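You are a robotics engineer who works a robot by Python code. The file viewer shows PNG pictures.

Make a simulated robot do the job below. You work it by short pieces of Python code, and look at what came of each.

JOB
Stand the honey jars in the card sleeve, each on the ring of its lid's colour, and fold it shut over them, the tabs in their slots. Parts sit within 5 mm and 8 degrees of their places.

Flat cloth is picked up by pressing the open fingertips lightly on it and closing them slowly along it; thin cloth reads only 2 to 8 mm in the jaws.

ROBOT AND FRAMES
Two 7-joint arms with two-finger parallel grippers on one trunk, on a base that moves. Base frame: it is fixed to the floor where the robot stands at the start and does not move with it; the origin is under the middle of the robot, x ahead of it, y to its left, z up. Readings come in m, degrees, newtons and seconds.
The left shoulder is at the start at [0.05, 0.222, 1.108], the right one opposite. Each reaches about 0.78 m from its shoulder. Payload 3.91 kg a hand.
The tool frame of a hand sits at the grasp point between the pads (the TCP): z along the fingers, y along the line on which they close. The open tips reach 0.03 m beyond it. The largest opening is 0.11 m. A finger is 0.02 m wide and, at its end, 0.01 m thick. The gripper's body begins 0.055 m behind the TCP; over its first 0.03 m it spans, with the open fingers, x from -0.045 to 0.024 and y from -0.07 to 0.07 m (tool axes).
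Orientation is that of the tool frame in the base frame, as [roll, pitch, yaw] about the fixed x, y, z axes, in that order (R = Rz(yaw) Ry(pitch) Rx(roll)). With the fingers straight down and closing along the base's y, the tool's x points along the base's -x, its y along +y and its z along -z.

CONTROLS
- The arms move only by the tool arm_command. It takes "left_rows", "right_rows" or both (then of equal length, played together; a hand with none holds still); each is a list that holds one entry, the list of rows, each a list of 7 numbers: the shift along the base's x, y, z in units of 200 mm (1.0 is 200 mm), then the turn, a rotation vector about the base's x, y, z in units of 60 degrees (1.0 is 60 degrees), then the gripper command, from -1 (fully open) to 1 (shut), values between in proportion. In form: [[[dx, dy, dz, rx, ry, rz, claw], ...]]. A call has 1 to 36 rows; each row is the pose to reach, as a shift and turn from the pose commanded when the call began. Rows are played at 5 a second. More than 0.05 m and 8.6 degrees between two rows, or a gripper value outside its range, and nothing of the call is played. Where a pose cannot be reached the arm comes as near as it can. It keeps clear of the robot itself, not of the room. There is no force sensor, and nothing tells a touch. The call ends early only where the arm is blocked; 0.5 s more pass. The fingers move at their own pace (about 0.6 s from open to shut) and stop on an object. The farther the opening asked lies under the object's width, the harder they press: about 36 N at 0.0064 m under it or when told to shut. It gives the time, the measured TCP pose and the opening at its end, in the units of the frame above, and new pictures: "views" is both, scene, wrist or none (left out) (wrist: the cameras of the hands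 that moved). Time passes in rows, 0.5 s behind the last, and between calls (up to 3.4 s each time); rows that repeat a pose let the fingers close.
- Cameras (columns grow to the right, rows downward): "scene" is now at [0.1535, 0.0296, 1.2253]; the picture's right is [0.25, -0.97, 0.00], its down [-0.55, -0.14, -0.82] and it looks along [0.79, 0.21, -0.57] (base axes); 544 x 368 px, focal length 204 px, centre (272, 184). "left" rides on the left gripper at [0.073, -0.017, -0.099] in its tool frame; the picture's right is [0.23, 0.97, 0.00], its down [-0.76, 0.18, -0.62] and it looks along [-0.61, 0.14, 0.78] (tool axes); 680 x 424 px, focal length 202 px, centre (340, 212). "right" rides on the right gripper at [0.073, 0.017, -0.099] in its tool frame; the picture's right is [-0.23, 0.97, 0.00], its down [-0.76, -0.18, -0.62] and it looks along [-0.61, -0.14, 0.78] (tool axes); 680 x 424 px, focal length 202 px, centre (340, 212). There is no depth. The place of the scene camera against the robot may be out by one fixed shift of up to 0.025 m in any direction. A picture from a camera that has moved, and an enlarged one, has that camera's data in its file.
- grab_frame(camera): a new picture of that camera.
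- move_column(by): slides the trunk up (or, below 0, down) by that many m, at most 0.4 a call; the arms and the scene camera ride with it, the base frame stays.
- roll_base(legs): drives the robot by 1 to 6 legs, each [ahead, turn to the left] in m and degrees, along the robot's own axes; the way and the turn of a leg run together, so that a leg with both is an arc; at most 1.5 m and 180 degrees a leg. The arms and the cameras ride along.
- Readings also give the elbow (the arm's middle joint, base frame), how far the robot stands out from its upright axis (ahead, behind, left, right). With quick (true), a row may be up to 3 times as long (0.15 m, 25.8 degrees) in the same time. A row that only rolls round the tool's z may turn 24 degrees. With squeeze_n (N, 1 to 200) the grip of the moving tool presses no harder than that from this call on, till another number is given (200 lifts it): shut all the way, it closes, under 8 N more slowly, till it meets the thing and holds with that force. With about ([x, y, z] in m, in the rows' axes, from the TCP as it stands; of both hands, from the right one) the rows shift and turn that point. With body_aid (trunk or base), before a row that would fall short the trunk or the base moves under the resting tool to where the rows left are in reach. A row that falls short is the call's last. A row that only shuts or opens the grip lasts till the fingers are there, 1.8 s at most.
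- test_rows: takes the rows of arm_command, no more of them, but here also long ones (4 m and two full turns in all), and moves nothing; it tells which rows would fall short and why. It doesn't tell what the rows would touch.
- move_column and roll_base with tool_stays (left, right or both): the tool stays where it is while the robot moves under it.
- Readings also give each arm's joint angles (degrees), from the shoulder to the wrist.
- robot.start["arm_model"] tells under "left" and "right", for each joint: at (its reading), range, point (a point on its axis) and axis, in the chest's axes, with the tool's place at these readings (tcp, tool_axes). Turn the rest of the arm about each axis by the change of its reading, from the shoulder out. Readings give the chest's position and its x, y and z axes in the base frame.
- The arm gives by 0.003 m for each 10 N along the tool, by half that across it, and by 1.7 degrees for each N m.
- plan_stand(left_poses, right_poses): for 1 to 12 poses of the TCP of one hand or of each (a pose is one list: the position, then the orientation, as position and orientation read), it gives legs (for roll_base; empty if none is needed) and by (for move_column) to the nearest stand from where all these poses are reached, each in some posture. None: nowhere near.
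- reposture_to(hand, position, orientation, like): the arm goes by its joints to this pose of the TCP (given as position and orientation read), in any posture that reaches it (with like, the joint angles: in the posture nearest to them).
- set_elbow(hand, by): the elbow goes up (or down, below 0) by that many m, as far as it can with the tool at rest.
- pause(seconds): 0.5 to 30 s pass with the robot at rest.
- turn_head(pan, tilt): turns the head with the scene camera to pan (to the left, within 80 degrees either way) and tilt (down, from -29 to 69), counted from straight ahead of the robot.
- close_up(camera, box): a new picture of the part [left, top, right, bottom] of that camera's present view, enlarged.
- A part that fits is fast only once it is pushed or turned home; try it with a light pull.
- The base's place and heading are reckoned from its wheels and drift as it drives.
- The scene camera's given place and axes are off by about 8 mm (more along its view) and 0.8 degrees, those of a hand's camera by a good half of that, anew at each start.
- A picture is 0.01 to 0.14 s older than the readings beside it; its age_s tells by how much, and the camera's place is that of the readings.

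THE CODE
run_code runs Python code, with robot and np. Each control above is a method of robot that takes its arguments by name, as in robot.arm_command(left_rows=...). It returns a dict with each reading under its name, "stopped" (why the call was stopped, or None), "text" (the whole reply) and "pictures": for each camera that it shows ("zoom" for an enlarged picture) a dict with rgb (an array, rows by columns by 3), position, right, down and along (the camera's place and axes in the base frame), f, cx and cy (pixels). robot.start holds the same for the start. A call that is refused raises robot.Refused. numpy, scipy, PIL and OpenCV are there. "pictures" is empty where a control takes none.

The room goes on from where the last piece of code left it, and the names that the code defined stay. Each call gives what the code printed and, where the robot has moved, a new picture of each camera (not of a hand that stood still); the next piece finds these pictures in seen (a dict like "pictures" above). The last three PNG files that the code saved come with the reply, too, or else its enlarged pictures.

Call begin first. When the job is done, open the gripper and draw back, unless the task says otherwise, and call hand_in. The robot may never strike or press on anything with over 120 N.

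Request:
begin()

```text
The code runs in /workdir/runs/start0.
t: 0.0
left_position: [0.3265, 0.2377, 1.0726]
left_orientation: [179.9, 0.1, -180.0]
left_gripper_width: 0.11
left_joint angles: [-17.2, 130.3, 37.0, 122.6, 129.6, -80.6, 48.5]
left_elbow: [0.1268, 0.4395, 1.2959]
right_position: [0.3811, -0.1344, 1.1547]
right_orientation: [179.9, 0.1, 179.9]
right_gripper_width: 0.1101
right_joint angles: [113.2, 33.9, -73.5, 97.4, -64.8, 115.2, -107.9]
right_elbow: [0.2829, -0.3712, 1.214]
trunk travel left (down, up): [-0.35, 0.132]
robot x, y, heading: [-0.0006, 0.0024, 0.0]
stands out: [0.426, 0.293, 0.515, 0.44]
chest position: [0.0003, -0.0003, 1.1092]
chest axes: [[1.0, 0.0, 0.0], [0.0, 1.0, 0.0], [0.0, 0.0, 1.0]]
head pan, tilt: [14.6, 34.9]
at 0 s; pictures: scene, right, left
```

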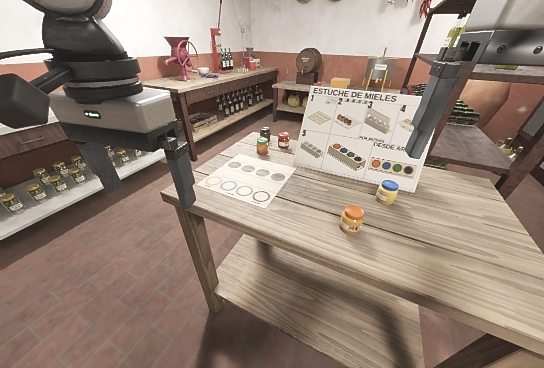

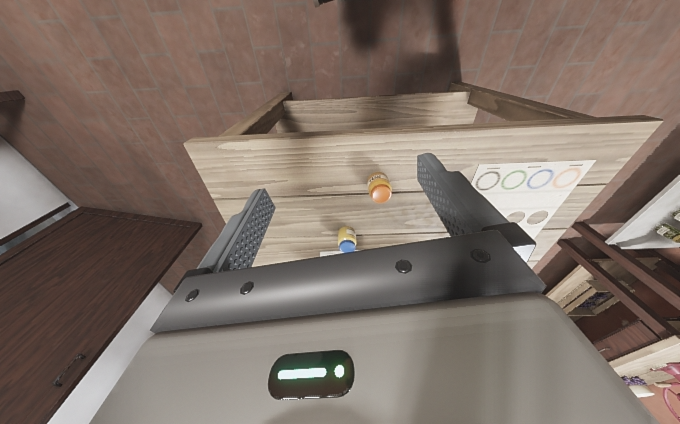

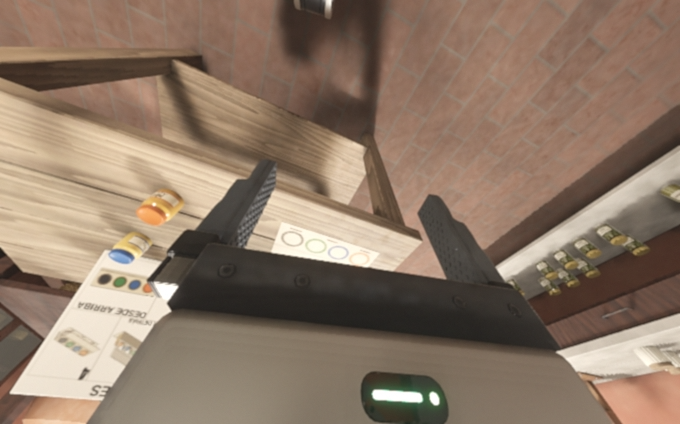

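```python
print(robot.start.keys())
print(robot.start['text'])
from PIL import Image
def save(p,name):
    Image.fromarray(p['rgb']).save(name)
r=robot.close_up(camera='scene',box=[285,80,435,200]); save(r['pictures']['zoom'],'a.png'); print(r['text'])
r=robot.close_up(camera='scene',box=[185,115,315,215]); save(r['pictures']['zoom'],'b.png')
r=robot.close_up(camera='scene',box=[320,160,430,245]); save(r['pictures']['zoom'],'c.png')
```

```text
dict_keys(['stopped', 'text', 't', 'left_position', 'left_orientation', 'left_gripper_width', 'left_joint angles', 'left_elbow', 'right_position', 'right_orientation', 'right_gripper_width', 'right_joint angles', 'right_elbow', 'trunk travel left (down, up)', 'robot x, y, heading', 'stands out', 'chest position', 'chest axes', 'head pan, tilt', 'pictures', 'arm_model'])
t: 0.0
left_position: [0.3265, 0.2377, 1.0726]
left_orientation: [179.9, 0.1, -180.0]
left_gripper_width: 0.11
left_joint angles: [-17.2, 130.3, 37.0, 122.6, 129.6, -80.6, 48.5]
left_elbow: [0.1268, 0.4395, 1.2959]
right_position: [0.3811, -0.1344, 1.1547]
right_orientation: [179.9, 0.1, 179.9]
right_gripper_width: 0.1101
right_joint angles: [113.2, 33.9, -73.5, 97.4, -64.8, 115.2, -107.9]
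right_elbow: [0.2829, -0.3712, 1.214]
trunk travel left (down, up): [-0.35, 0.132]
robot x, y, heading: [-0.0006, 0.0024, 0.0]
stands out: [0.426, 0.293, 0.515, 0.44]
chest position: [0.0003, -0.0003, 1.1092]
chest axes: [[1.0, 0.0, 0.0], [0.0, 1.0, 0.0], [0.0, 0.0, 1.0]]
head pan, tilt: [14.6, 34.9]
3.07 times; it has an f, cx and cy of its own
at 0 s; pictures: a.png, b.png, c.png
```

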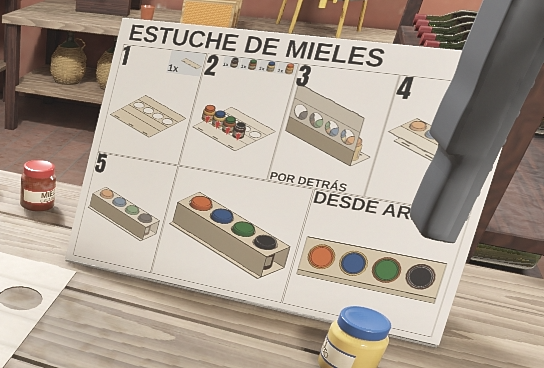

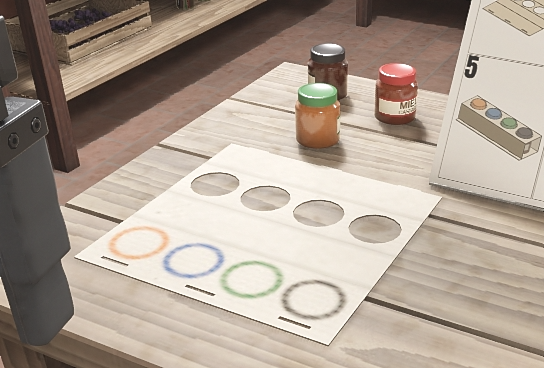

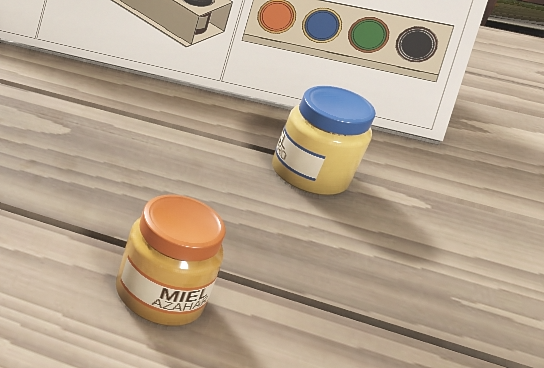

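```python
r=robot.close_up(camera='scene',box=[300,85,372,135]); save(r['pictures']['zoom'],'a.png'); print(r['text'])
r=robot.close_up(camera='scene',box=[355,90,425,145]); save(r['pictures']['zoom'],'b.png')
r=robot.close_up(camera='scene',box=[295,125,375,180]); save(r['pictures']['zoom'],'c.png')
print(robot.start['arm_model'])
for k,p in robot.start['pictures'].items():
    print(k,{a:b for a,b in p.items() if a!='rgb'})
```

```text
7.36 times; it has an f, cx and cy of its own
{'left': {'at': [-17.2, 130.29, 36.97, 122.57, 129.6, -80.65, 48.48], 'range': [[-66.0, 170.0], [-23.0, 147.0], [-147.0, 147.0], [2.0, 144.0], [-164.0, 164.0], [-115.0, 115.0], [-172.0, 172.0]], 'point': [[0.05, 0.1578, 0.0], [0.05, 0.2222, 0.0], [0.0671, 0.2903, 0.0552], [0.1249, 0.4415, 0.1879], [0.1981, 0.3821, 0.1855], [0.3263, 0.2375, 0.1537], [0.3263, 0.2375, 0.0987]], 'axis': [[0.0, -1.0, 0.0], [0.9553, 0.0, -0.2956], [-0.1912, -0.7628, -0.6177], [0.3943, 0.5167, -0.76], [-0.6546, 0.7383, 0.1623], [-0.7483, -0.6634, -0.0005], [-0.0005, -0.0001, 1.0]], 'slides': [False, False, False, False, False, False, False], 'tcp': [0.3264, 0.2375, -0.0363], 'tool_axes': [[-1.0, -0.0007, -0.0005], [-0.0007, 1.0, 0.0001], [0.0005, 0.0001, -1.0]]}, 'right': {'at': [113.21, 33.92, -73.52, 97.37, -64.78, 115.16, -107.86], 'range': [[-66.0, 170.0], [-23.0, 147.0], [-147.0, 147.0], [2.0, 144.0], [-164.0, 164.0], [-115.0, 115.0], [-172.0, 172.0]], 'point': [[0.05, -0.1578, 0.0], [0.05, -0.2222, 0.0], [0.1181, -0.2721, 0.0292], [0.2846, -0.3724, 0.1068], [0.3264, -0.3021, 0.1537], [0.381, -0.1335, 0.2371], [0.381, -0.1335, 0.1821]], 'axis': [[0.0, -1.0, 0.0], [0.3942, 0.0, -0.919], [0.7627, -0.558, 0.3271], [-0.5234, -0.2354, 0.8189], [0.2789, 0.8608, 0.4257], [-0.9514, 0.3079, 0.0008], [-0.0005, 0.0008, -1.0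]], 'slides': [False, False, False, False, False, False, False], 'tcp': [0.3809, -0.1334, 0.0471], 'tool_axes': [[-1.0, 0.0012, 0.0006], [0.0012, 1.0, 0.0008], [-0.0005, 0.0008, -1.0]]}}
scene {'position': array([0.1535, 0.0296, 1.2253]), 'right': array([ 0.2529, -0.9675,  0.    ]), 'down': array([-0.553 , -0.1446, -0.8205]), 'along': array([ 0.7938,  0.2075, -0.5716]), 'f': 204.4, 'cx': 272.0, 'cy': 184.0, 'age_s': 0.106}
right {'position': array([ 0.3075, -0.1174,  1.2533]), 'right': array([2.292e-01, 9.734e-01, 4.000e-04]), 'down': array([ 0.7617, -0.1796,  0.6224]), 'along': array([ 0.6059, -0.1424, -0.7827]), 'f': 202.5, 'cx': 340.0, 'cy': 212.0, 'age_s': 0.089}
left {'position': array([0.2532, 0.2211, 1.1715]), 'right': array([-2.283e-01,  9.736e-01,  3.000e-04]), 'down': array([0.7613, 0.1783, 0.6234]), 'along': array([ 0.6069,  0.1425, -0.7819]), 'f': 202.5, 'cx': 340.0, 'cy': 212.0, 'age_s': 0.099}
at 0 s; pictures: a.png, b.png, c.png
```

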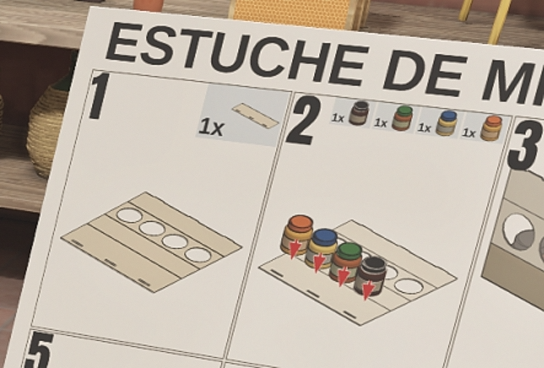

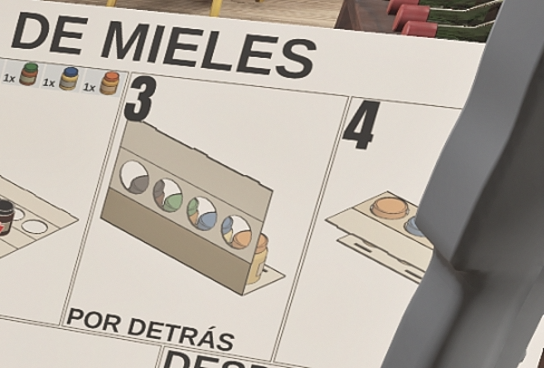

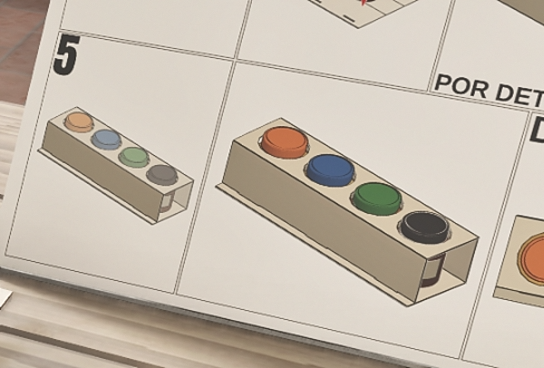

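```python
from scipy.spatial.transform import Rotation as Rot
import cv2, pickle
np.set_printoptions(precision=4,suppress=True)
def ray(p,u,v):
    d=p['along']+p['right']*(u-p['cx'])/p['f']+p['down']*(v-p['cy'])/p['f']
    return np.array(p['position']),d/np.linalg.norm(d)
def onz(p,u,v,z):
    o,d=ray(p,u,v); return o+d*(z-o[2])/d[2]
def proj(p,X):
    X=np.asarray(X,float); d=X-p['position']
    w=d@p['along']
    return np.stack([p['cx']+p['f']*(d@p['right'])/w,p['cy']+p['f']*(d@p['down'])/w],-1)
def tri(obs):
    A=np.zeros((3,3));b=np.zeros(3)
    for p,u,v in obs:
        o,d=ray(p,u,v);M=np.eye(3)-np.outer(d,d);A+=M;b+=M@o
    X=np.linalg.solve(A,b)
    res=[np.linalg.norm(np.cross(X-ray(p,u,v)[0],ray(p,u,v)[1])) for p,u,v in obs]
    return X,np.array(res)
def zoom(cam,box,name=None):
    r=robot.close_up(camera=cam,box=[int(b) for b in box]); p=r['pictures']['zoom']
    if name: save(p,name)
    return p
S0=robot.start['pictures']
zs=zoom('scene',[185,115,315,215],'a.png')
zr=zoom('right',[455,140,615,260],'b.png')
zr2=zoom('right',[300,150,440,270],'c.png')
print({a:b for a,b in zr.items() if a!='rgb'}, zr['rgb'].shape)
```

```text
{'position': array([ 0.3075, -0.1174,  1.2533]), 'right': array([0.2292, 0.9734, 0.0004]), 'down': array([ 0.7617, -0.1796,  0.6224]), 'along': array([ 0.6059, -0.1424, -0.7827]), 'f': 715.5, 'cx': -349.0, 'cy': 254.4, 'age_s': 0.089} (424, 680, 3)
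at 0 s; pictures: a.png, b.png, c.png
```

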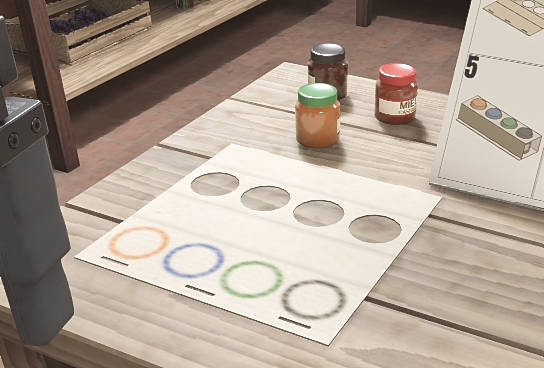

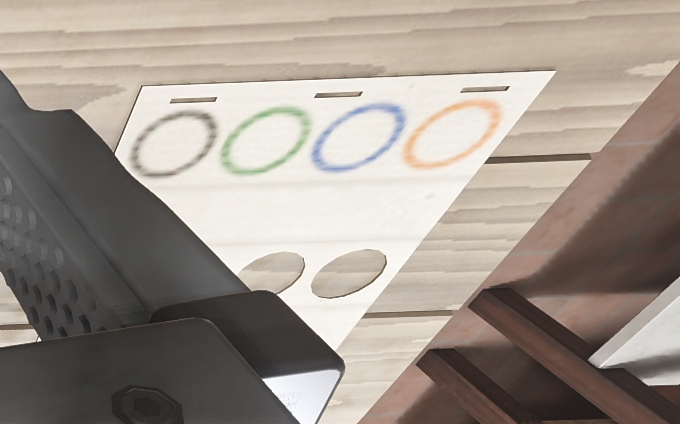

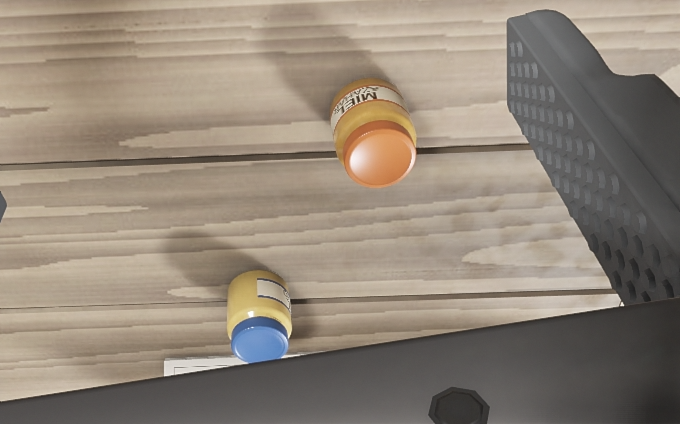

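```python
print(tri([(zs,75,258),(zr,556,70)]))
print(tri([(zs,330,345),(zr,141,86)]))
print(tri([(zs,200,290.5),(zr,338,95)]))
zs2=zoom('scene',[320,160,430,245])
print('orange',tri([(zs2,184,220),(zr2,380,159)]))
print('blue',tri([(zs2,339,104),(zr2,260,344)]))
```

```text
(array([0.6373, 0.4187, 0.8177]), array([0.0077, 0.0077]))
(array([0.5916, 0.1599, 0.8097]), array([0.0066, 0.0066]))
(array([0.6279, 0.2901, 0.8124]), array([0.0072, 0.0072]))
orange (array([ 0.5853, -0.0807,  0.865 ]), array([0.0047, 0.0047]))
blue (array([ 0.7425, -0.195 ,  0.8644]), array([0.0036, 0.0036]))
at 0 s; pictures: 011_zoom.png
```

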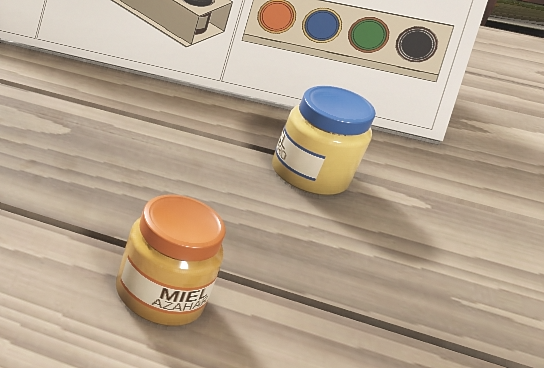

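```python
sc=S0['scene']
for z in (0.80,):
    for n,(u,v) in dict(tabFL=(161,193),tabFR=(543,349),tabBL=(253,131),tabBR=(487,178),boardL=(294,165),boardR=(413,194)).items():
        print(n,onz(sc,u,v,z))
    for n,(u,v) in dict(nl=(75,258),nr=(330,345),fl=(232,144),fr=(441,198),ro=(138,242),rb=(193,260),rg=(252,279),rk=(313,299),h1=(215,184),h4=(375,229)).items():
        print(n,onz(zs,u,v,z))
    for n,(u,v) in dict(g=(317,91),k=(328,50),r=(398,70)).items():
        print(n,onz(zs,u,v,z+0.06))
for n,(u,v) in dict(FR=(185,139),FL=(662,120)).items(): print(n,onz(S0['right'],u,v,0.8))
r=robot.turn_head(pan=0,tilt=45); print(r['text'])
```

```text
tabFL [0.5959 0.538  0.8   ]
tabFR [ 0.3888 -0.3812  0.8   ]
tabBL [1.2364 0.4266 0.8   ]
tabBR [ 0.9894 -0.5964  0.8   ]
boardL [0.9026 0.1299 0.8   ]
boardR [ 0.8078 -0.2951  0.8   ]
nl [0.6683 0.4462 0.8   ]
nr [0.6093 0.1688 0.8   ]
fl [0.9387 0.3914 0.8   ]
fr [0.8735 0.1171 0.8   ]
ro [0.7095 0.3999 0.8   ]
rb [0.6945 0.3327 0.8   ]
rg [0.6799 0.2658 0.8   ]
rk [0.6654 0.2011 0.8   ]
h1 [0.8393 0.3717 0.8   ]
h4 [0.7937 0.1733 0.8   ]
g [0.9895 0.294  0.86  ]
k [1.1321 0.3214 0.86  ]
r [1.0832 0.2117 0.86  ]
FR [ 0.3776 -0.4876  0.8   ]
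FL [0.5733 0.5156 0.8   ]
t: 1.2
left_position: [0.3265, 0.2377, 1.0726]
left_orientation: [179.9, 0.1, -180.0]
left_gripper_width: 0.11
left_joint angles: [-17.2, 130.3, 37.0, 122.6, 129.6, -80.6, 48.5]
left_elbow: [0.1268, 0.4395, 1.2959]
right_position: [0.3811, -0.1344, 1.1547]
right_orientation: [179.9, 0.1, 179.9]
right_gripper_width: 0.1101
right_joint angles: [113.2, 33.9, -73.5, 97.4, -64.8, 115.2, -107.9]
right_elbow: [0.2829, -0.3712, 1.214]
trunk travel left (down, up): [-0.35, 0.132]
robot x, y, heading: [-0.0006, 0.0024, 0.0]
stands out: [0.426, 0.293, 0.515, 0.44]
chest position: [0.0003, -0.0003, 1.1092]
chest axes: [[1.0, 0.0, 0.0], [0.0, 1.0, 0.0], [0.0, 0.0, 1.0]]
head pan, tilt: [0.0, 44.9]
at 1 s; pictures: scene
```

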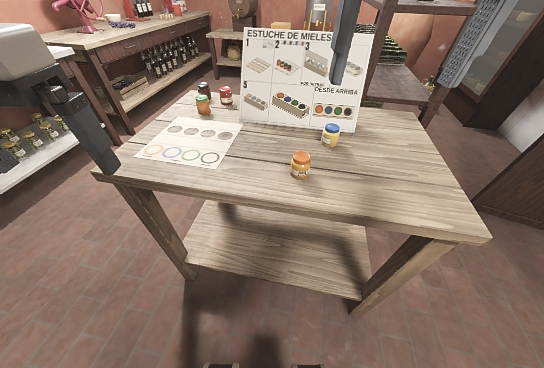

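```python
r=robot.turn_head(pan=0,tilt=69); save(r['pictures']['scene'],'a.png'); pd=r['pictures']['scene']
r=robot.turn_head(pan=60,tilt=45); save(r['pictures']['scene'],'b.png'); pl=r['pictures']['scene']
r=robot.turn_head(pan=-10,tilt=25); pb=r['pictures']['scene']
print(pd['position'],pl['position'],pb['position'])
```

```text
[0.1087 0.     1.1685] [0.0932 0.0922 1.2055] [ 0.1625 -0.0215  1.2461]
at 6 s; pictures: scene, a.png, b.png
```

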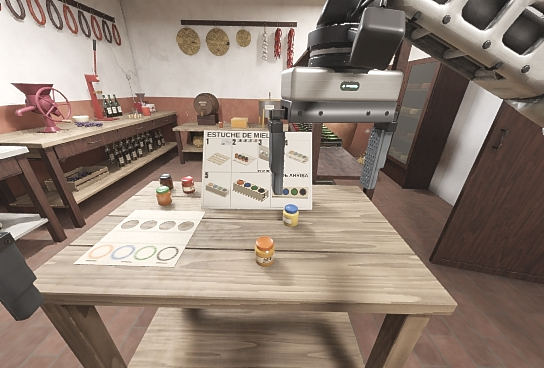

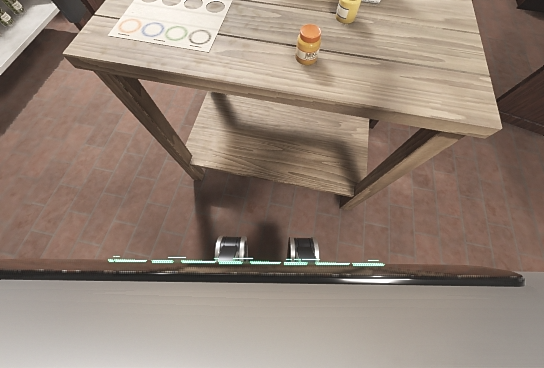

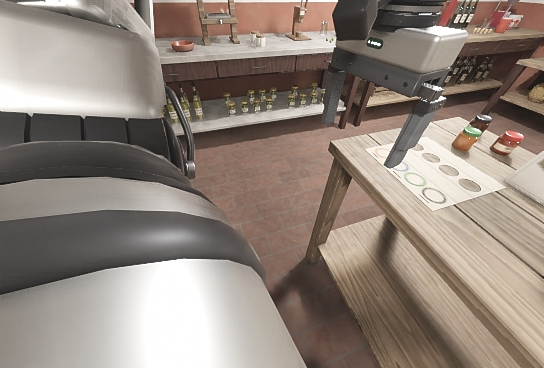

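```python
ST={}
def upd(r):
    for k,v in r.items():
        if k not in('pictures','text'): ST[k]=v
    return r
upd(r)
GR={'left':-1.0,'right':-1.0}
def pos(h): return np.array(ST[h+'_position'],float)
def rot(h): return Rot.from_euler('xyz',ST[h+'_orientation'],degrees=True)
def claw(w): return float(np.clip(1-2*w/0.11,-1,1))
CMD={h:(pos(h),rot(h)) for h in('left','right')}
def sync(h=None):
    for k in ([h] if h else ['left','right']): CMD[k]=(pos(k),rot(k))
def Rax(z,y):
    z=np.array(z,float);z/=np.linalg.norm(z);y=np.array(y,float);y=y-z*(y@z);y/=np.linalg.norm(y)
    return Rot.from_matrix(np.column_stack([np.cross(y,z),y,z]))
def Rdown(yaw=0,tilt=0):
    # fingers down, closing along y; tilt>0 swings the tips forward (camera side is behind); then yaw
    return Rot.from_euler('z',yaw,degrees=True)*Rot.from_euler('y',-tilt,degrees=True)*Rax([0,0,-1],[0,1,0])
def interp(p0,R0,g0,wps,step,astep):
    out=[]
    for w in wps:
        p1=p0 if w[0] is None else np.array(w[0],float); R1=R0 if w[1] is None else w[1]
        g1=g0 if len(w)<3 or w[2] is None else w[2]
        dv=(R1*R0.inv()).as_rotvec()
        n=max(1,int(np.ceil(np.linalg.norm(p1-p0)/step-1e-6)),int(np.ceil(np.degrees(np.linalg.norm(dv))/astep-1e-6)))
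        for i in range(1,n+1):
            s=i/n; out.append((p0+(p1-p0)*s,Rot.from_rotvec(dv*s)*R0,g1))
        p0,R0,g0=p1,R1,g1
    return out
def torows(h,seq):
    p0,R0=CMD[h]
    return [[*map(float,(p-p0)/0.2),*map(float,np.degrees((R*R0.inv()).as_rotvec())/60),float(g)] for p,R,g in seq]
def brief():
    for h in('left','right'):
        print(h,'p',pos(h),'o',ST[h+'_orientation'],'w',ST[h+'_gripper_width'],'err',np.round((pos(h)-CMD[h][0])*1000,1),'j',ST[h+'_joint angles'])
    print('t',ST['t'],'base',ST['robot x, y, heading'],'chest',ST['chest position'],'out',ST['stands out'])
def play(seqs,views=None,chunk=36,**kw):
    n=max(len(s) for s in seqs.values())
    for h in seqs: seqs[h]=seqs[h]+[seqs[h][-1]]*(n-len(seqs[h]))
    i=0
    while i<n:
        j=min(n,i+chunk)
        # keep each chunk's turn under 170 deg
        for h in seqs:
            for k in range(i,j):
                if np.degrees((seqs[h][k][1]*CMD[h][1].inv()).magnitude())>165: j=min(j,k);break
        a={h+'_rows':[torows(h,seqs[h][i:j])] for h in seqs}
        if views and j==n: a['views']=views
        r=upd(robot.arm_command(**a,**kw))
        for h in seqs: CMD[h]=seqs[h][j-1][:2]; GR[h]=seqs[h][j-1][2]
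        if r['stopped']:
            print('STOPPED',r['stopped']); print(r['text'])
            for h in seqs: sync(h)
            return r
        i=j
    return r
def go(h,*wps,step=0.035,astep=7.5,views=None,**kw):
    return play({h:interp(*CMD[h],GR[h],wps,step,astep)},views=views,**kw)
def test(h,*wps):
    seq=interp(*CMD[h],GR[h],wps,0.1,20)
    r=robot.test_rows(**{h+'_rows':[torows(h,seq[:36])]}); print(r['text']); return r
print(Rdown().as_euler('xyz',degrees=True),Rdown(0,30).as_matrix())
test('right',([0.3,-0.35,1.0],Rdown(0,0)))
```

```text
[180.   0. 180.] [[-0.866  0.     0.5  ]
 [ 0.     1.     0.   ]
 [-0.5    0.    -0.866]]
every row is in reach
at 6 s; pictures: scene
```

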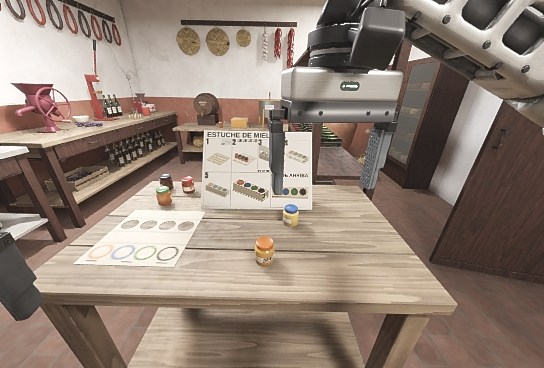

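```python
r=go('right',([0.28,-0.36,1.02],Rdown(0,-25)),views='both'); brief()
z=zoom('scene',[250,135,320,185],'a.png')
z=zoom('scene',[225,165,320,215],'b.png')
z=zoom('scene',[70,200,215,275],'c.png')
```

```text
left p [0.3266 0.2379 1.0725] o [179.9, 0.1, -180.0] w 0.11 err [ 0.1  0.2 -0.1] j [-17.2, 130.3, 36.9, 122.6, 129.6, -80.6, 48.5]
right p [ 0.2804 -0.3586  1.0205] o [179.9, -25.3, 180.0] w 0.1101 err [0.4 1.4 0.5] j [135.5, 76.9, -124.3, 114.7, -61.2, 115.5, -140.2]
t 8.3 base [-0.0006, 0.0024, 0.0] chest [0.0004, -0.0002, 1.1095] out [0.419, 0.293, 0.515, 0.575]
at 8 s; pictures: scene, right, a.png, b.png, c.png
```

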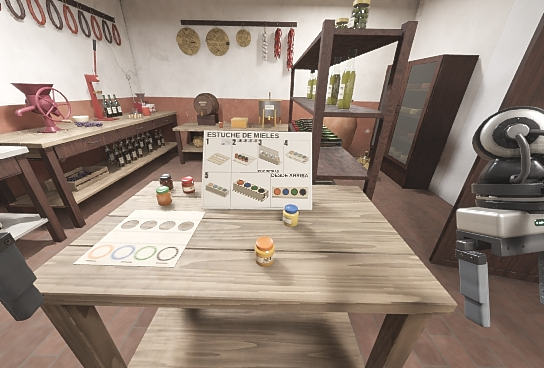

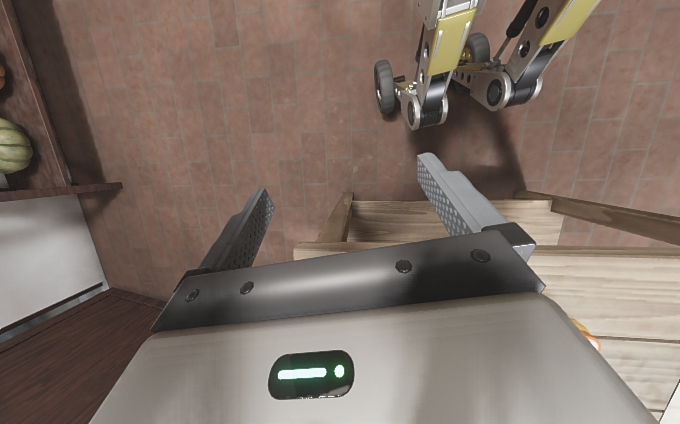

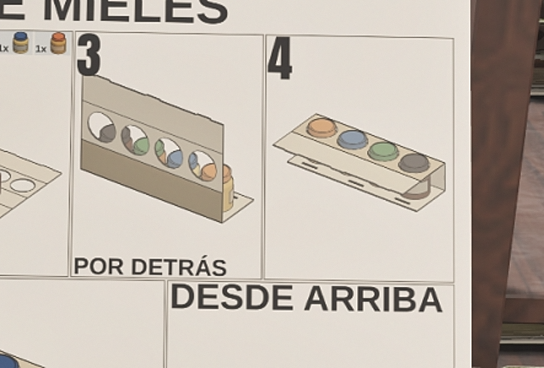

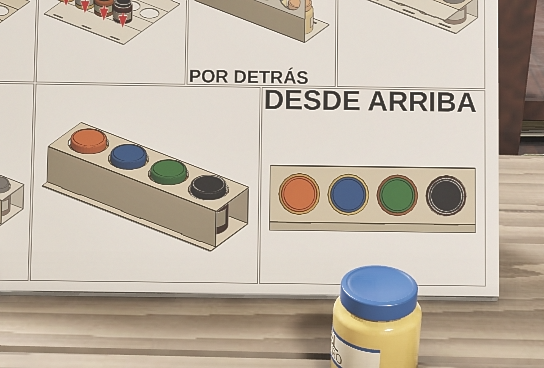

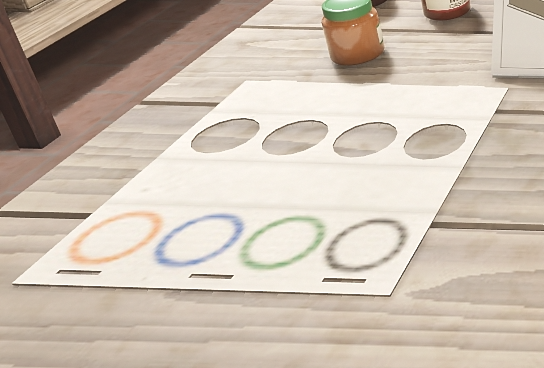

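```python
pr=seen['right']; ps=seen['scene']
print('kneeR',tri([(pd,303,237),(pr,430,126)]))
print('kneeL',tri([(pd,231,236),(pr,522,104)]))
print('table FR',tri([(pd,502,128),(pr,297,245),(ps,457,304)]))
print('shelf FR',tri([(pd,354,189),(pr,353,201)]))
print('leg FR foot',onz(pd,344,208,0),'FL',onz(pd,198,180,0))
print('wheels',onz(pr,384,86,0.1),onz(pr,478,52,0.1))
print('counter left',[onz(pl,u,v,0.0) for u,v in[(200,140),(342,128),(358,125)]])
print('far left',[onz(ps,u,v,0.0) for u,v in[(60,240),(80,226),(182,164)]])
```

```text
kneeR (array([ 0.1941, -0.1083,  0.4352]), array([0.0002, 0.0002]))
kneeL (array([0.194 , 0.139 , 0.4573]), array([0.0007, 0.0007]))
table FR (array([ 0.378 , -0.4789,  0.8124]), array([0.006 , 0.0022, 0.0078]))
shelf FR (array([ 0.4299, -0.3989,  0.2432]), array([0.0122, 0.0122]))
leg FR foot [ 0.4102 -0.4221  0.    ] FL [0.5874 0.4572 0.    ]
wheels [-0.0485 -0.1761  0.1   ] [-0.0831  0.2233  0.1   ]
counter left [array([0.3624, 2.0935, 0.    ]), array([1.8474, 1.5251, 0.    ]), array([2.0588, 1.4825, 0.    ])]
far left [array([1.9397, 1.6222, 0.    ]), array([2.1446, 1.5823, 0.    ]), array([3.9246, 0.9862, 0.    ])]
at 8 s; pictures: none, as the robot has not moved
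```

```python
r=go('right',([0.33,-0.22,1.07],Rdown(0,0)))
def drive(legs,**kw):
    r=upd(robot.roll_base(legs=legs,**kw)); sync()
    if r['stopped']: print('STOPPED',r['stopped'])
    return r
r=drive([[0,33],[0.25,0],[0,-44.5]]); brief()
r=upd(robot.turn_head(pan=10,tilt=45))
```

```text
left p [0.5722 0.3019 1.0721] o [179.9, 0.0, 168.1] w 0.11 err [0. 0. 0.] j [-17.1, 130.4, 37.0, 122.4, 129.8, -80.8, 48.4]
right p [ 0.4811 -0.1447  1.0708] o [180.0, -0.2, 168.3] w 0.1101 err [0. 0. 0.] j [140.2, 56.2, -115.1, 121.9, -58.1, 92.1, -120.0]
t 15.3 base [0.2056, 0.1359, -11.6] chest [0.2042, 0.1366, 1.1076] out [0.377, 0.293, 0.515, 0.527]
at 17 s; pictures: scene, right, left
```

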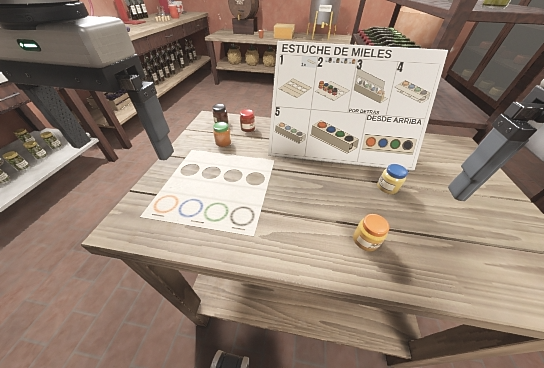

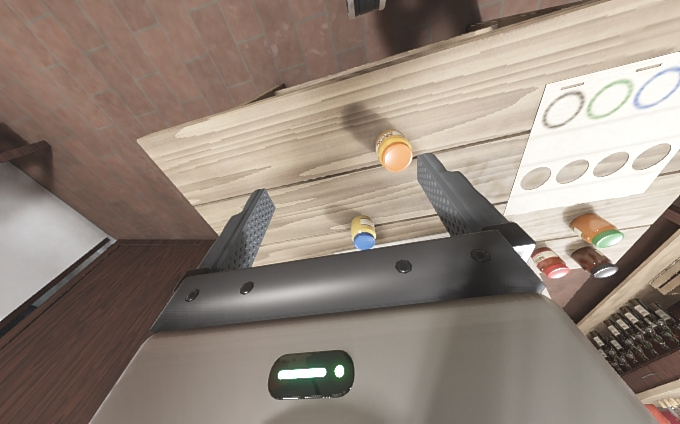

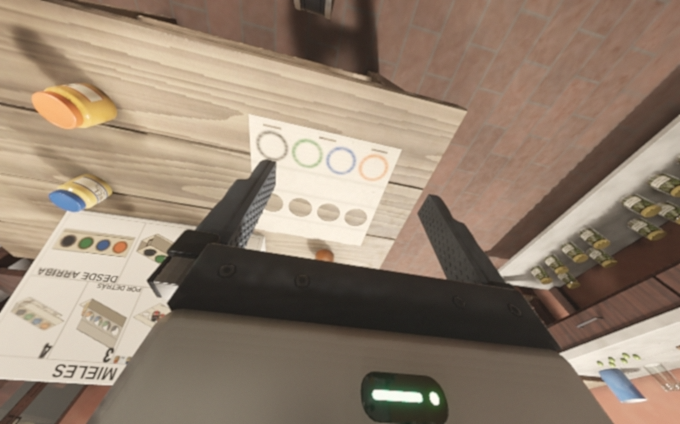

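```python
r=go('left',([0.70,0.29,0.97],Rdown(-12,0)),views='both'); brief()
L1=r['pictures']['left']
z1=zoom('scene',[130,140,285,245],'a.png')
z2=zoom('right',[490,55,680,225],'b.png')
z3=zoom('left',[200,60,480,270],'c.png')
```

```text
left p [0.7003 0.2888 0.9702] o [179.9, -0.1, 168.1] w 0.11 err [ 0.3 -1.2  0.2] j [-46.4, 139.4, 38.7, 99.5, 120.4, -68.5, 38.2]
right p [ 0.4809 -0.145   1.0709] o [180.0, -0.2, 168.3] w 0.1101 err [-0.2 -0.3  0.1] j [140.3, 56.1, -115.1, 121.8, -58.0, 92.2, -120.0]
t 18.0 base [0.2056, 0.1359, -11.6] chest [0.204, 0.1351, 1.1066] out [0.502, 0.293, 0.481, 0.527]
at 18 s; pictures: scene, left, a.png, b.png, c.png
```

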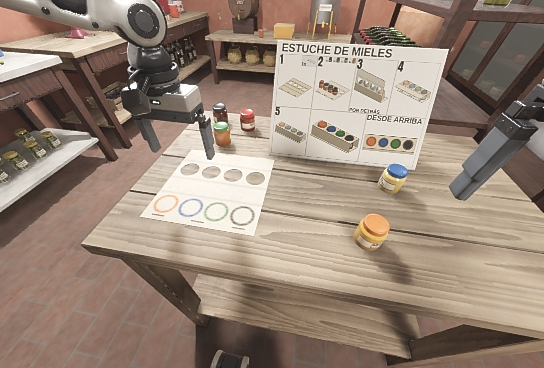

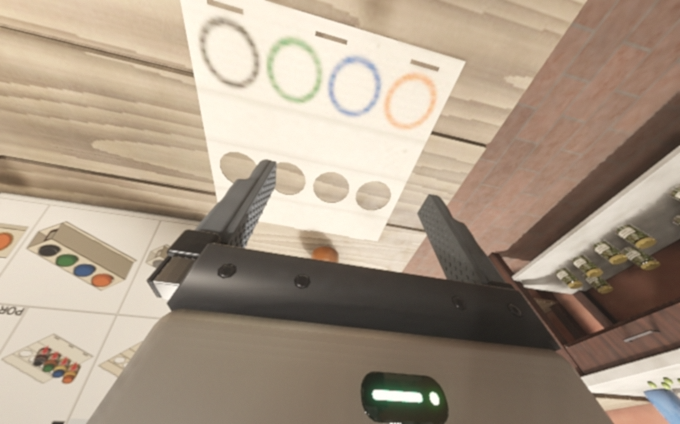

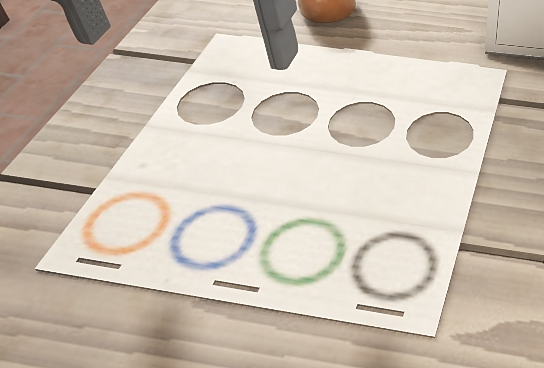

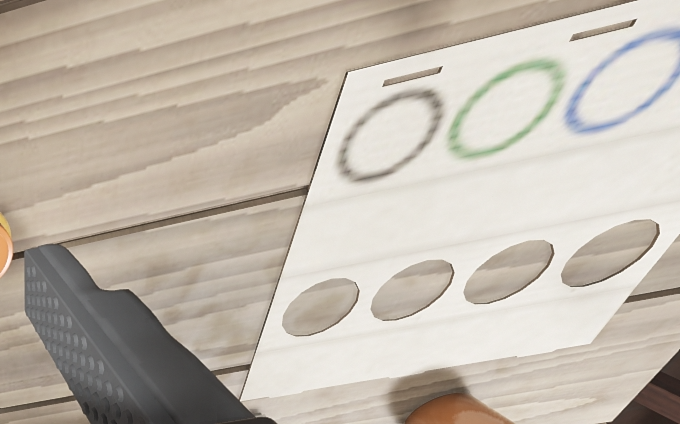

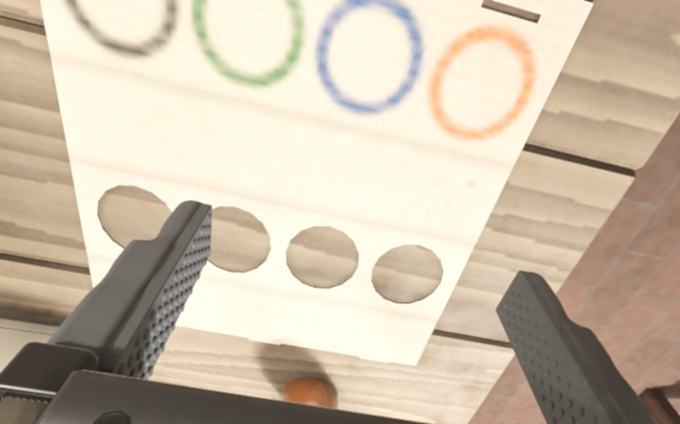

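```python
VIEWS=[]
SZ={'scene':(544,368),'left':(680,424),'right':(680,424)}
def shot(cam):
    r=upd(robot.grab_frame(camera=cam)); return r['pictures'][cam]
def zoom_on(cam,P,pts,margin=8,name=None):
    uv=proj(P,np.array(pts)); W,H=SZ[cam]
    l,t=np.maximum(uv.min(0)-margin,0); rr,b=np.minimum(uv.max(0)+margin,[W,H])
    return zoom(cam,[l,t,rr,b],name)
cardc=np.array([[0.655,0.44,0.81],[0.597,0.16,0.81],[0.93,0.385,0.81],[0.87,0.105,0.81]])
def rec(cam):
    P=shot(cam); Z=zoom_on(cam,P,cardc)
    VIEWS.append(dict(cam=cam,P=P,Z=Z,tp=None if cam=='scene' else pos(cam),tR=None if cam=='scene' else rot(cam)))
rec('left');rec('right');rec('scene')
for p,yaw,t in [([0.70,0.27,1.02],-12,0),([0.76,0.28,1.0],-12,-20),([0.62,0.28,0.93],-12,15),([0.72,0.38,1.0],-70,-10),([0.75,0.36,1.0],-100,-15),([0.70,0.20,1.0],40,-10),([0.72,0.2,1.0],70,-15)]:
    r=go('left',(p,Rdown(yaw,t)))
    if r['stopped']: break
    robot.pause(seconds=0.5); rec('left')
brief()
def montage(ims,name,cols=3,scale=0.6):
    ims=[cv2.resize(i,None,fx=scale,fy=scale,interpolation=cv2.INTER_AREA) for i in ims]
    h=max(i.shape[0] for i in ims);w=max(i.shape[1] for i in ims)
    M=np.zeros((h*((len(ims)+cols-1)//cols),w*cols,3),np.uint8)
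    for k,i in enumerate(ims): M[k//cols*h:k//cols*h+i.shape[0],k%cols*w:k%cols*w+i.shape[1]]=i
    Image.fromarray(M).save(name)
montage([v['Z']['rgb'] for v in VIEWS],'a.png')
```

```text
left p [0.7068 0.1984 1.0044] o [-179.9, -10.7, -110.1] w 0.11 err [-13.2  -1.6   4.4] j [-53.5, 146.0, 51.9, 90.0, 129.7, -70.6, 121.5]
right p [ 0.481  -0.1451  1.0707] o [180.0, -0.3, 168.3] w 0.1101 err [-0.1 -0.4 -0.1] j [140.3, 56.1, -115.1, 121.8, -58.0, 92.1, -120.0]
t 33.5 base [0.2056, 0.1359, -11.6] chest [0.2044, 0.1366, 1.1059] out [0.552, 0.293, 0.45, 0.527]
at 34 s; pictures: scene, left, a.png
```

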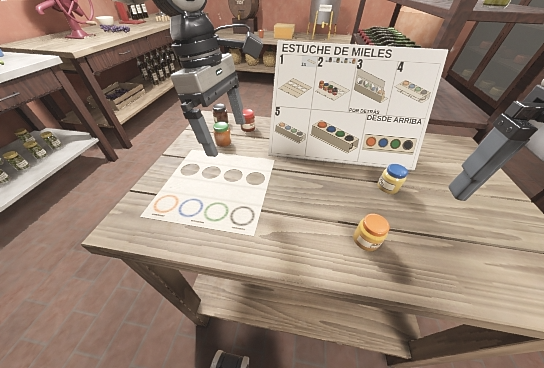

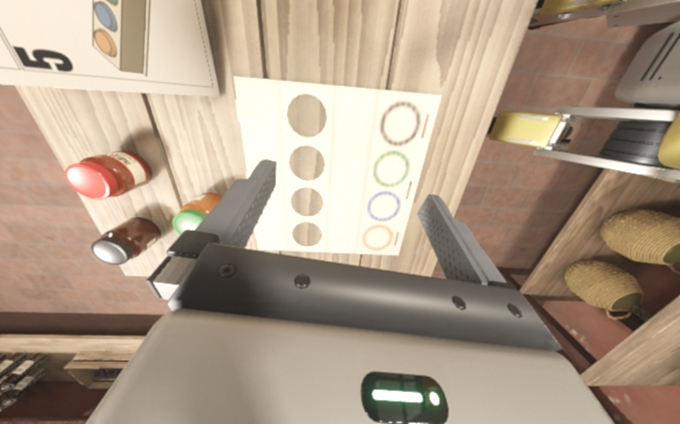

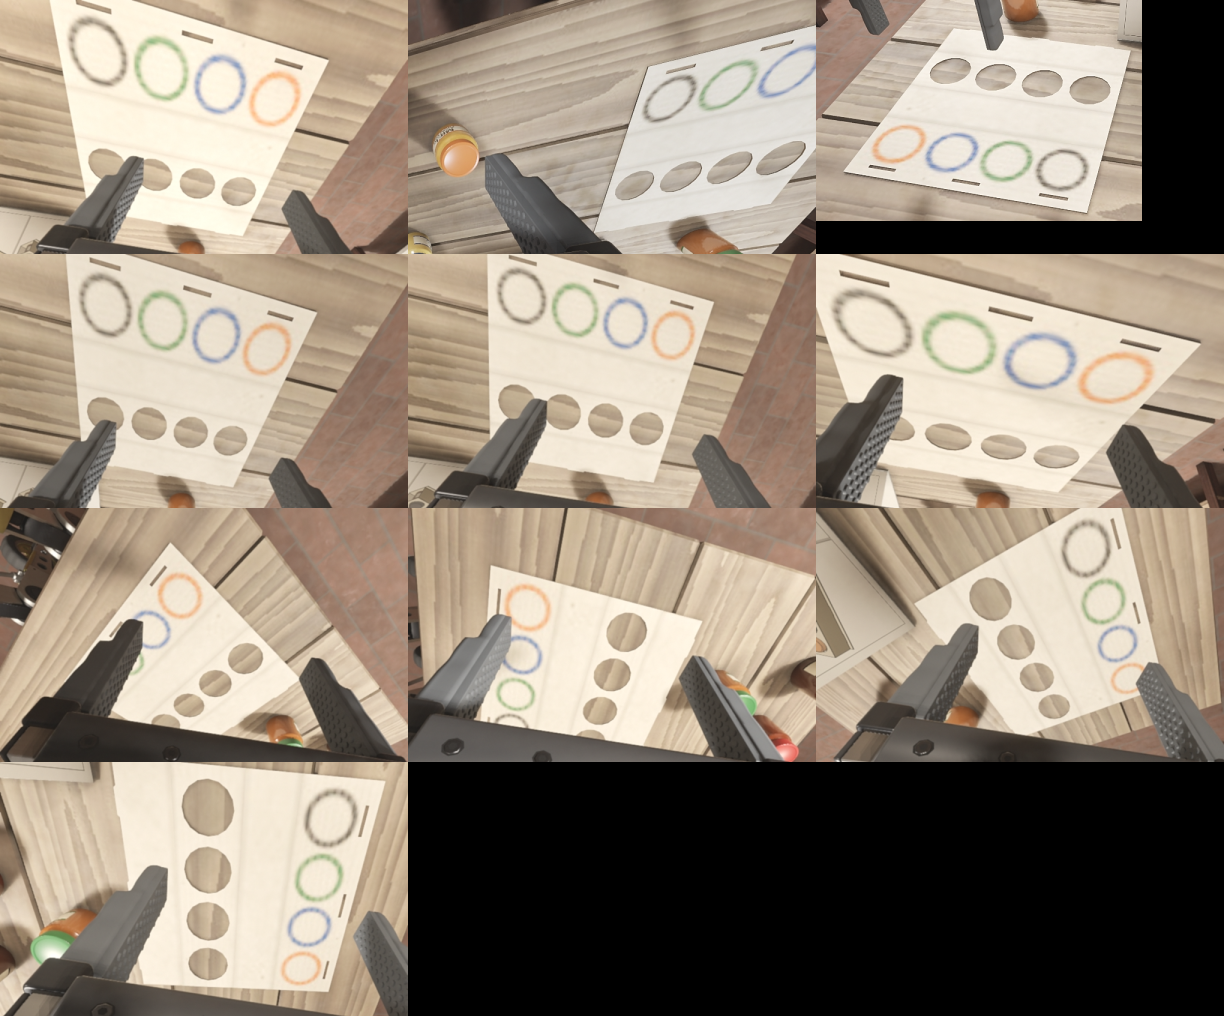

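```python
print(r['text'][:600]); print(r.keys())
def frame(o,yaw):
    a=np.radians(yaw); return np.array(o,float),np.array([np.cos(a),np.sin(a),0]),np.array([-np.sin(a),np.cos(a),0])
def ortho(P,F,ur,vr,res=0.0005,dz=0):
    o,U,V=F
    us=np.arange(ur[1],ur[0],-res); vs=np.arange(vr[1],vr[0],-res)
    X=o+us[:,None,None]*U+vs[None,:,None]*V+np.array([0,0,dz])
    uv=proj(P,X).astype(np.float32)-0.5
    return cv2.remap(P['rgb'],uv[...,0],uv[...,1],cv2.INTER_LINEAR)
F0=frame([0.625,0.30,0.81],-12)
ims=[ortho(v['Z'],F0,(-0.03,0.31),(-0.17,0.17)) for v in VIEWS]
montage(ims,'a.png',cols=4,scale=0.5)
```

```text
t: 33.5
left_position: [0.7068, 0.1984, 1.0044]
left_orientation: [-179.9, -10.7, -110.1]
left_gripper_width: 0.11
left_joint angles: [-53.5, 146.0, 51.9, 90.0, 129.7, -70.6, 121.5]
left_elbow: [0.5408, 0.4503, 1.249]
right_position: [0.481, -0.1451, 1.0707]
right_orientation: [180.0, -0.3, 168.3]
right_gripper_width: 0.1101
right_joint angles: [140.3, 56.1, -115.1, 121.8, -58.0, 92.1, -120.0]
right_elbow: [0.2778, -0.3479, 1.2373]
left joints allow a turn about the tool's z of: [300.0, -50.0]
trunk travel left (down, up): [-0.349, 0.134]
robot x, y, heading: [0.2056, 0.1359, -11.6]
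stands out
dict_keys(['stopped', 'text', 't', 'left_position', 'left_orientation', 'left_gripper_width', 'left_joint angles', 'left_elbow', 'right_position', 'right_orientation', 'right_gripper_width', 'right_joint angles', 'right_elbow', "left joints allow a turn about the tool's z of", 'trunk travel left (down, up)', 'robot x, y, heading', 'stands out', 'chest position', 'chest axes', 'head pan, tilt', 'pictures'])
at 34 s; pictures: a.png
```

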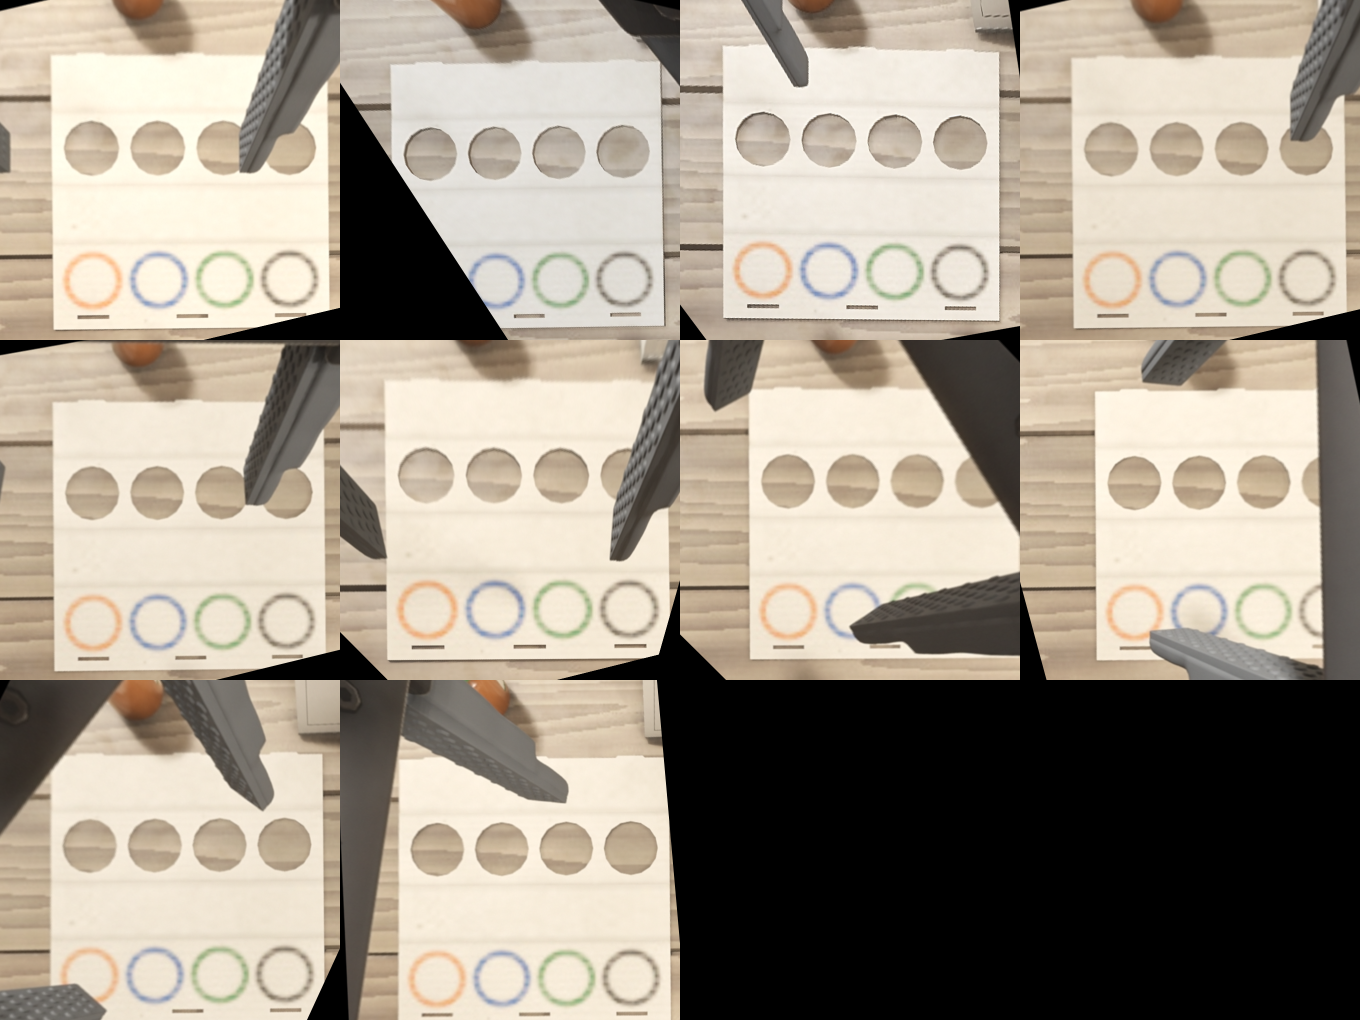

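```python
from scipy.optimize import least_squares
from scipy.ndimage import map_coordinates, gaussian_filter
def fitcirc(img,c,rad,kind,search=14):
    g=gaussian_filter(img.astype(float).min(2) if kind=='ring' else img.astype(float).mean(2),1.0)
    c=np.array(c,float)
    for it in range(3):
        th=np.linspace(0,2*np.pi,90,endpoint=False); rs=np.arange(rad-search,rad+search,0.25)
        xs=c[0]+np.cos(th)[:,None]*rs; ys=c[1]+np.sin(th)[:,None]*rs
        v=map_coordinates(g,[ys,xs],order=1)
        if kind=='ring':
            w=np.clip((np.median(v,1,keepdims=True)*0+v.max(1,keepdims=True))-v-15,0,None)**2; rr=(w*rs).sum(1)/(w.sum(1)+1e-9)
        else:
            d=np.gradient(v,axis=1); rr=rs[d.argmax(1)]
        ok=v.min(1)>(55 if kind=='ring' else 75)
        if ok.sum()<70: return None
        pts=np.c_[c[0]+np.cos(th)*rr,c[1]+np.sin(th)*rr][ok]
        s=least_squares(lambda q:np.hypot(pts[:,0]-q[0],pts[:,1]-q[1])-q[2],[*c,rad],loss='soft_l1',f_scale=0.7)
        c=s.x[:2]; rad=s.x[2]; search=max(9,search-3)
    return c,rad,np.sqrt(np.mean(s.fun**2))
h1=[(91,148),(90,153),(82,139),(91,149),(92,152),(86,135),(107,141),(114,143),(89,166),(97,169)]
r1=[(92,281),(91,281),(82,270),(92,279),(93,282),(87,269),(108,270),(114,272),(89,295),(97,298)]
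OBS=[]
for k,v in enumerate(VIEWS):
    for kind,c0,rad in(('hole',h1[k],53),('ring',r1[k],53)):
        for i in range(4):
            f=fitcirc(ims[k],(2*(c0[0]+65.5*i),2*c0[1]),rad,kind)
            if f is None or f[2]>1.5: continue
            c=f[0]; X=F0[0]+(0.31-c[1]*0.0005)*F0[1]+(0.17-c[0]*0.0005)*F0[2]
            OBS.append((k,kind,i,proj(v['Z'],X),f[1]))
print(len(OBS),[sum(o[0]==k for o in OBS) for k in range(10)])
CAL={c:np.zeros(6) for c in SZ}
def fix(P,cam,cal=None):
    q=CAL[cam] if cal is None else cal
    M=np.column_stack([P['right'],P['down'],P['along']])
    U_,_,Vt=np.linalg.svd(M); M=U_@Vt
    M2=M@Rot.from_rotvec(q[3:]).as_matrix()
    Q=dict(P); Q['position']=P['position']+M@q[:3]; Q['right'],Q['down'],Q['along']=M2.T
    return Q
def resid(x,det=False):
    F=frame(x[:3],x[3]); pitch,du=x[4],x[5]
    cal={'left':x[6:12],'right':x[12:18],'scene':x[18:24]}
    Q=[fix(v['Z'],v['cam'],cal[v['cam']]) for v in VIEWS]
    out=[]
    for k,kind,i,uv,_ in OBS:
        X=F[0]+(1.5-i)*pitch*F[2]+(du if kind=='hole' else 0)*F[1]
        o,d=ray(Q[k],*uv); e=(X-o)-d*((X-o)@d)
        out+=list(e/0.0007)
    if det: return np.array(out).reshape(-1,3)*0.7
    out+=list(x[6:9]/0.005)+list(x[9:12]/0.008)+list(x[12:15]/0.005)+list(x[15:18]/0.008)+list(x[18:21]/0.012)+list(x[21:24]/0.014)
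    return np.array(out)
s=least_squares(resid,[0.66,0.28,0.81,-12,0.066,0.13]+[0]*18,loss='soft_l1',x_scale='jac')
x=s.x; print(x[:6]); print(x[6:].reshape(3,6))
e=resid(x,True)
for k in range(10): m=np.array([o[0]==k for o in OBS]); print(k,VIEWS[k]['cam'],e[m].mean(0),np.abs(e[m]).max() if m.any() else None)
```

```text
65 [6, 6, 8, 7, 7, 7, 4, 5, 7, 8]
[  0.6446   0.2621   0.8223 -11.4753   0.0623   0.1247]
[[-0.0096 -0.0042 -0.0036  0.0006 -0.0057 -0.0061]
 [-0.0017  0.0008 -0.0012 -0.0022 -0.0028  0.0041]
 [ 0.0093  0.0008  0.0019 -0.0027  0.003  -0.0181]]
0 left [ 0.5226  0.2458 -0.0701] 0.9911813064321721
1 right [-0.0034 -0.0043  0.0043] 0.18359789089220088
2 scene [ 0.0003 -0.0043 -0.001 ] 0.21829815449917606
3 left [-0.4543  0.4596 -0.1306] 0.5943682922989867
4 left [-0.3427 -0.3035  0.0137] 0.605539864657223
5 left [-0.0337 -0.4483 -0.1537] 0.9384549221519155
6 left [0.7823 0.224  0.1202] 0.9164827650476048
7 left [-0.0626 -0.0428  0.0587] 0.3945698104155792
8 left [ 1.8905 -0.578   0.1669] 2.0441478688232873
9 left [-0.6035  0.4152  0.2179] 0.7766173438035899
at 34 s; pictures: none, as the robot has not moved
```

```python
CAL['left']=x[6:12].copy();CAL['right']=x[12:18].copy();CAL['scene']=x[18:24].copy()
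FC=frame(x[:3],x[3])  # origin: middle of ring row, card top
def grid(img,ur,vr,res,step=0.02):
    img=img.copy()
    for u in np.arange(np.ceil(ur[0]/step)*step,ur[1],step):
        y=int(round((ur[1]-u)/res)); cv2.line(img,(0,y),(12,y),(255,0,0),1); cv2.putText(img,'%d'%round(u*1000),(14,y+4),0,0.4,(255,0,0),1)
    for v in np.arange(np.ceil(vr[0]/step)*step,vr[1],step):
        xx=int(round((vr[1]-v)/res)); cv2.line(img,(xx,0),(xx,12),(255,0,0),1); cv2.putText(img,'%d'%round(v*1000),(xx-12,24),0,0.4,(255,0,0),1)
    return img
ur=(-0.06,0.23);vr=(-0.15,0.15)
a=ortho(fix(VIEWS[9]['Z'],'left'),FC,ur,vr,0.0003); b=ortho(fix(VIEWS[2]['Z'],'scene'),FC,ur,vr,0.0003)
Image.fromarray(grid(a,ur,vr,0.0003)).save('a.png');Image.fromarray(grid(b,ur,vr,0.0003)).save('b.png')
import matplotlib; matplotlib.use('Agg'); import matplotlib.pyplot as plt
fig,ax=plt.subplots(2,1,figsize=(14,8))
us=np.arange(ur[1],ur[0],-0.0003)*1000; vs=np.arange(vr[1],vr[0],-0.0003)*1000
for im in(a,b):
    g=im.astype(float).mean(2)
    ax[0].plot(us,g[:,(np.abs(vs+62.3)<3)].mean(1)); ax[0].plot(us,g[:,(np.abs(vs+93.5)<5)].mean(1))
    ax[1].plot(vs,g[np.abs(us-124.7)<2].mean(0));
ax[0].set_xticks(np.arange(-60,230,10));ax[0].grid();ax[1].set_xticks(np.arange(-150,150,10));ax[1].grid()
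plt.savefig('c.png')
```

```text
Traceback (most recent call last):
  File "code15", line 14, in <module>
    import matplotlib; matplotlib.use('Agg'); import matplotlib.pyplot as plt
    ^^^^^^^^^^^^^^^^^
ModuleNotFoundError: No module named 'matplotlib'
at 34 s; pictures: a.png, b.png
```

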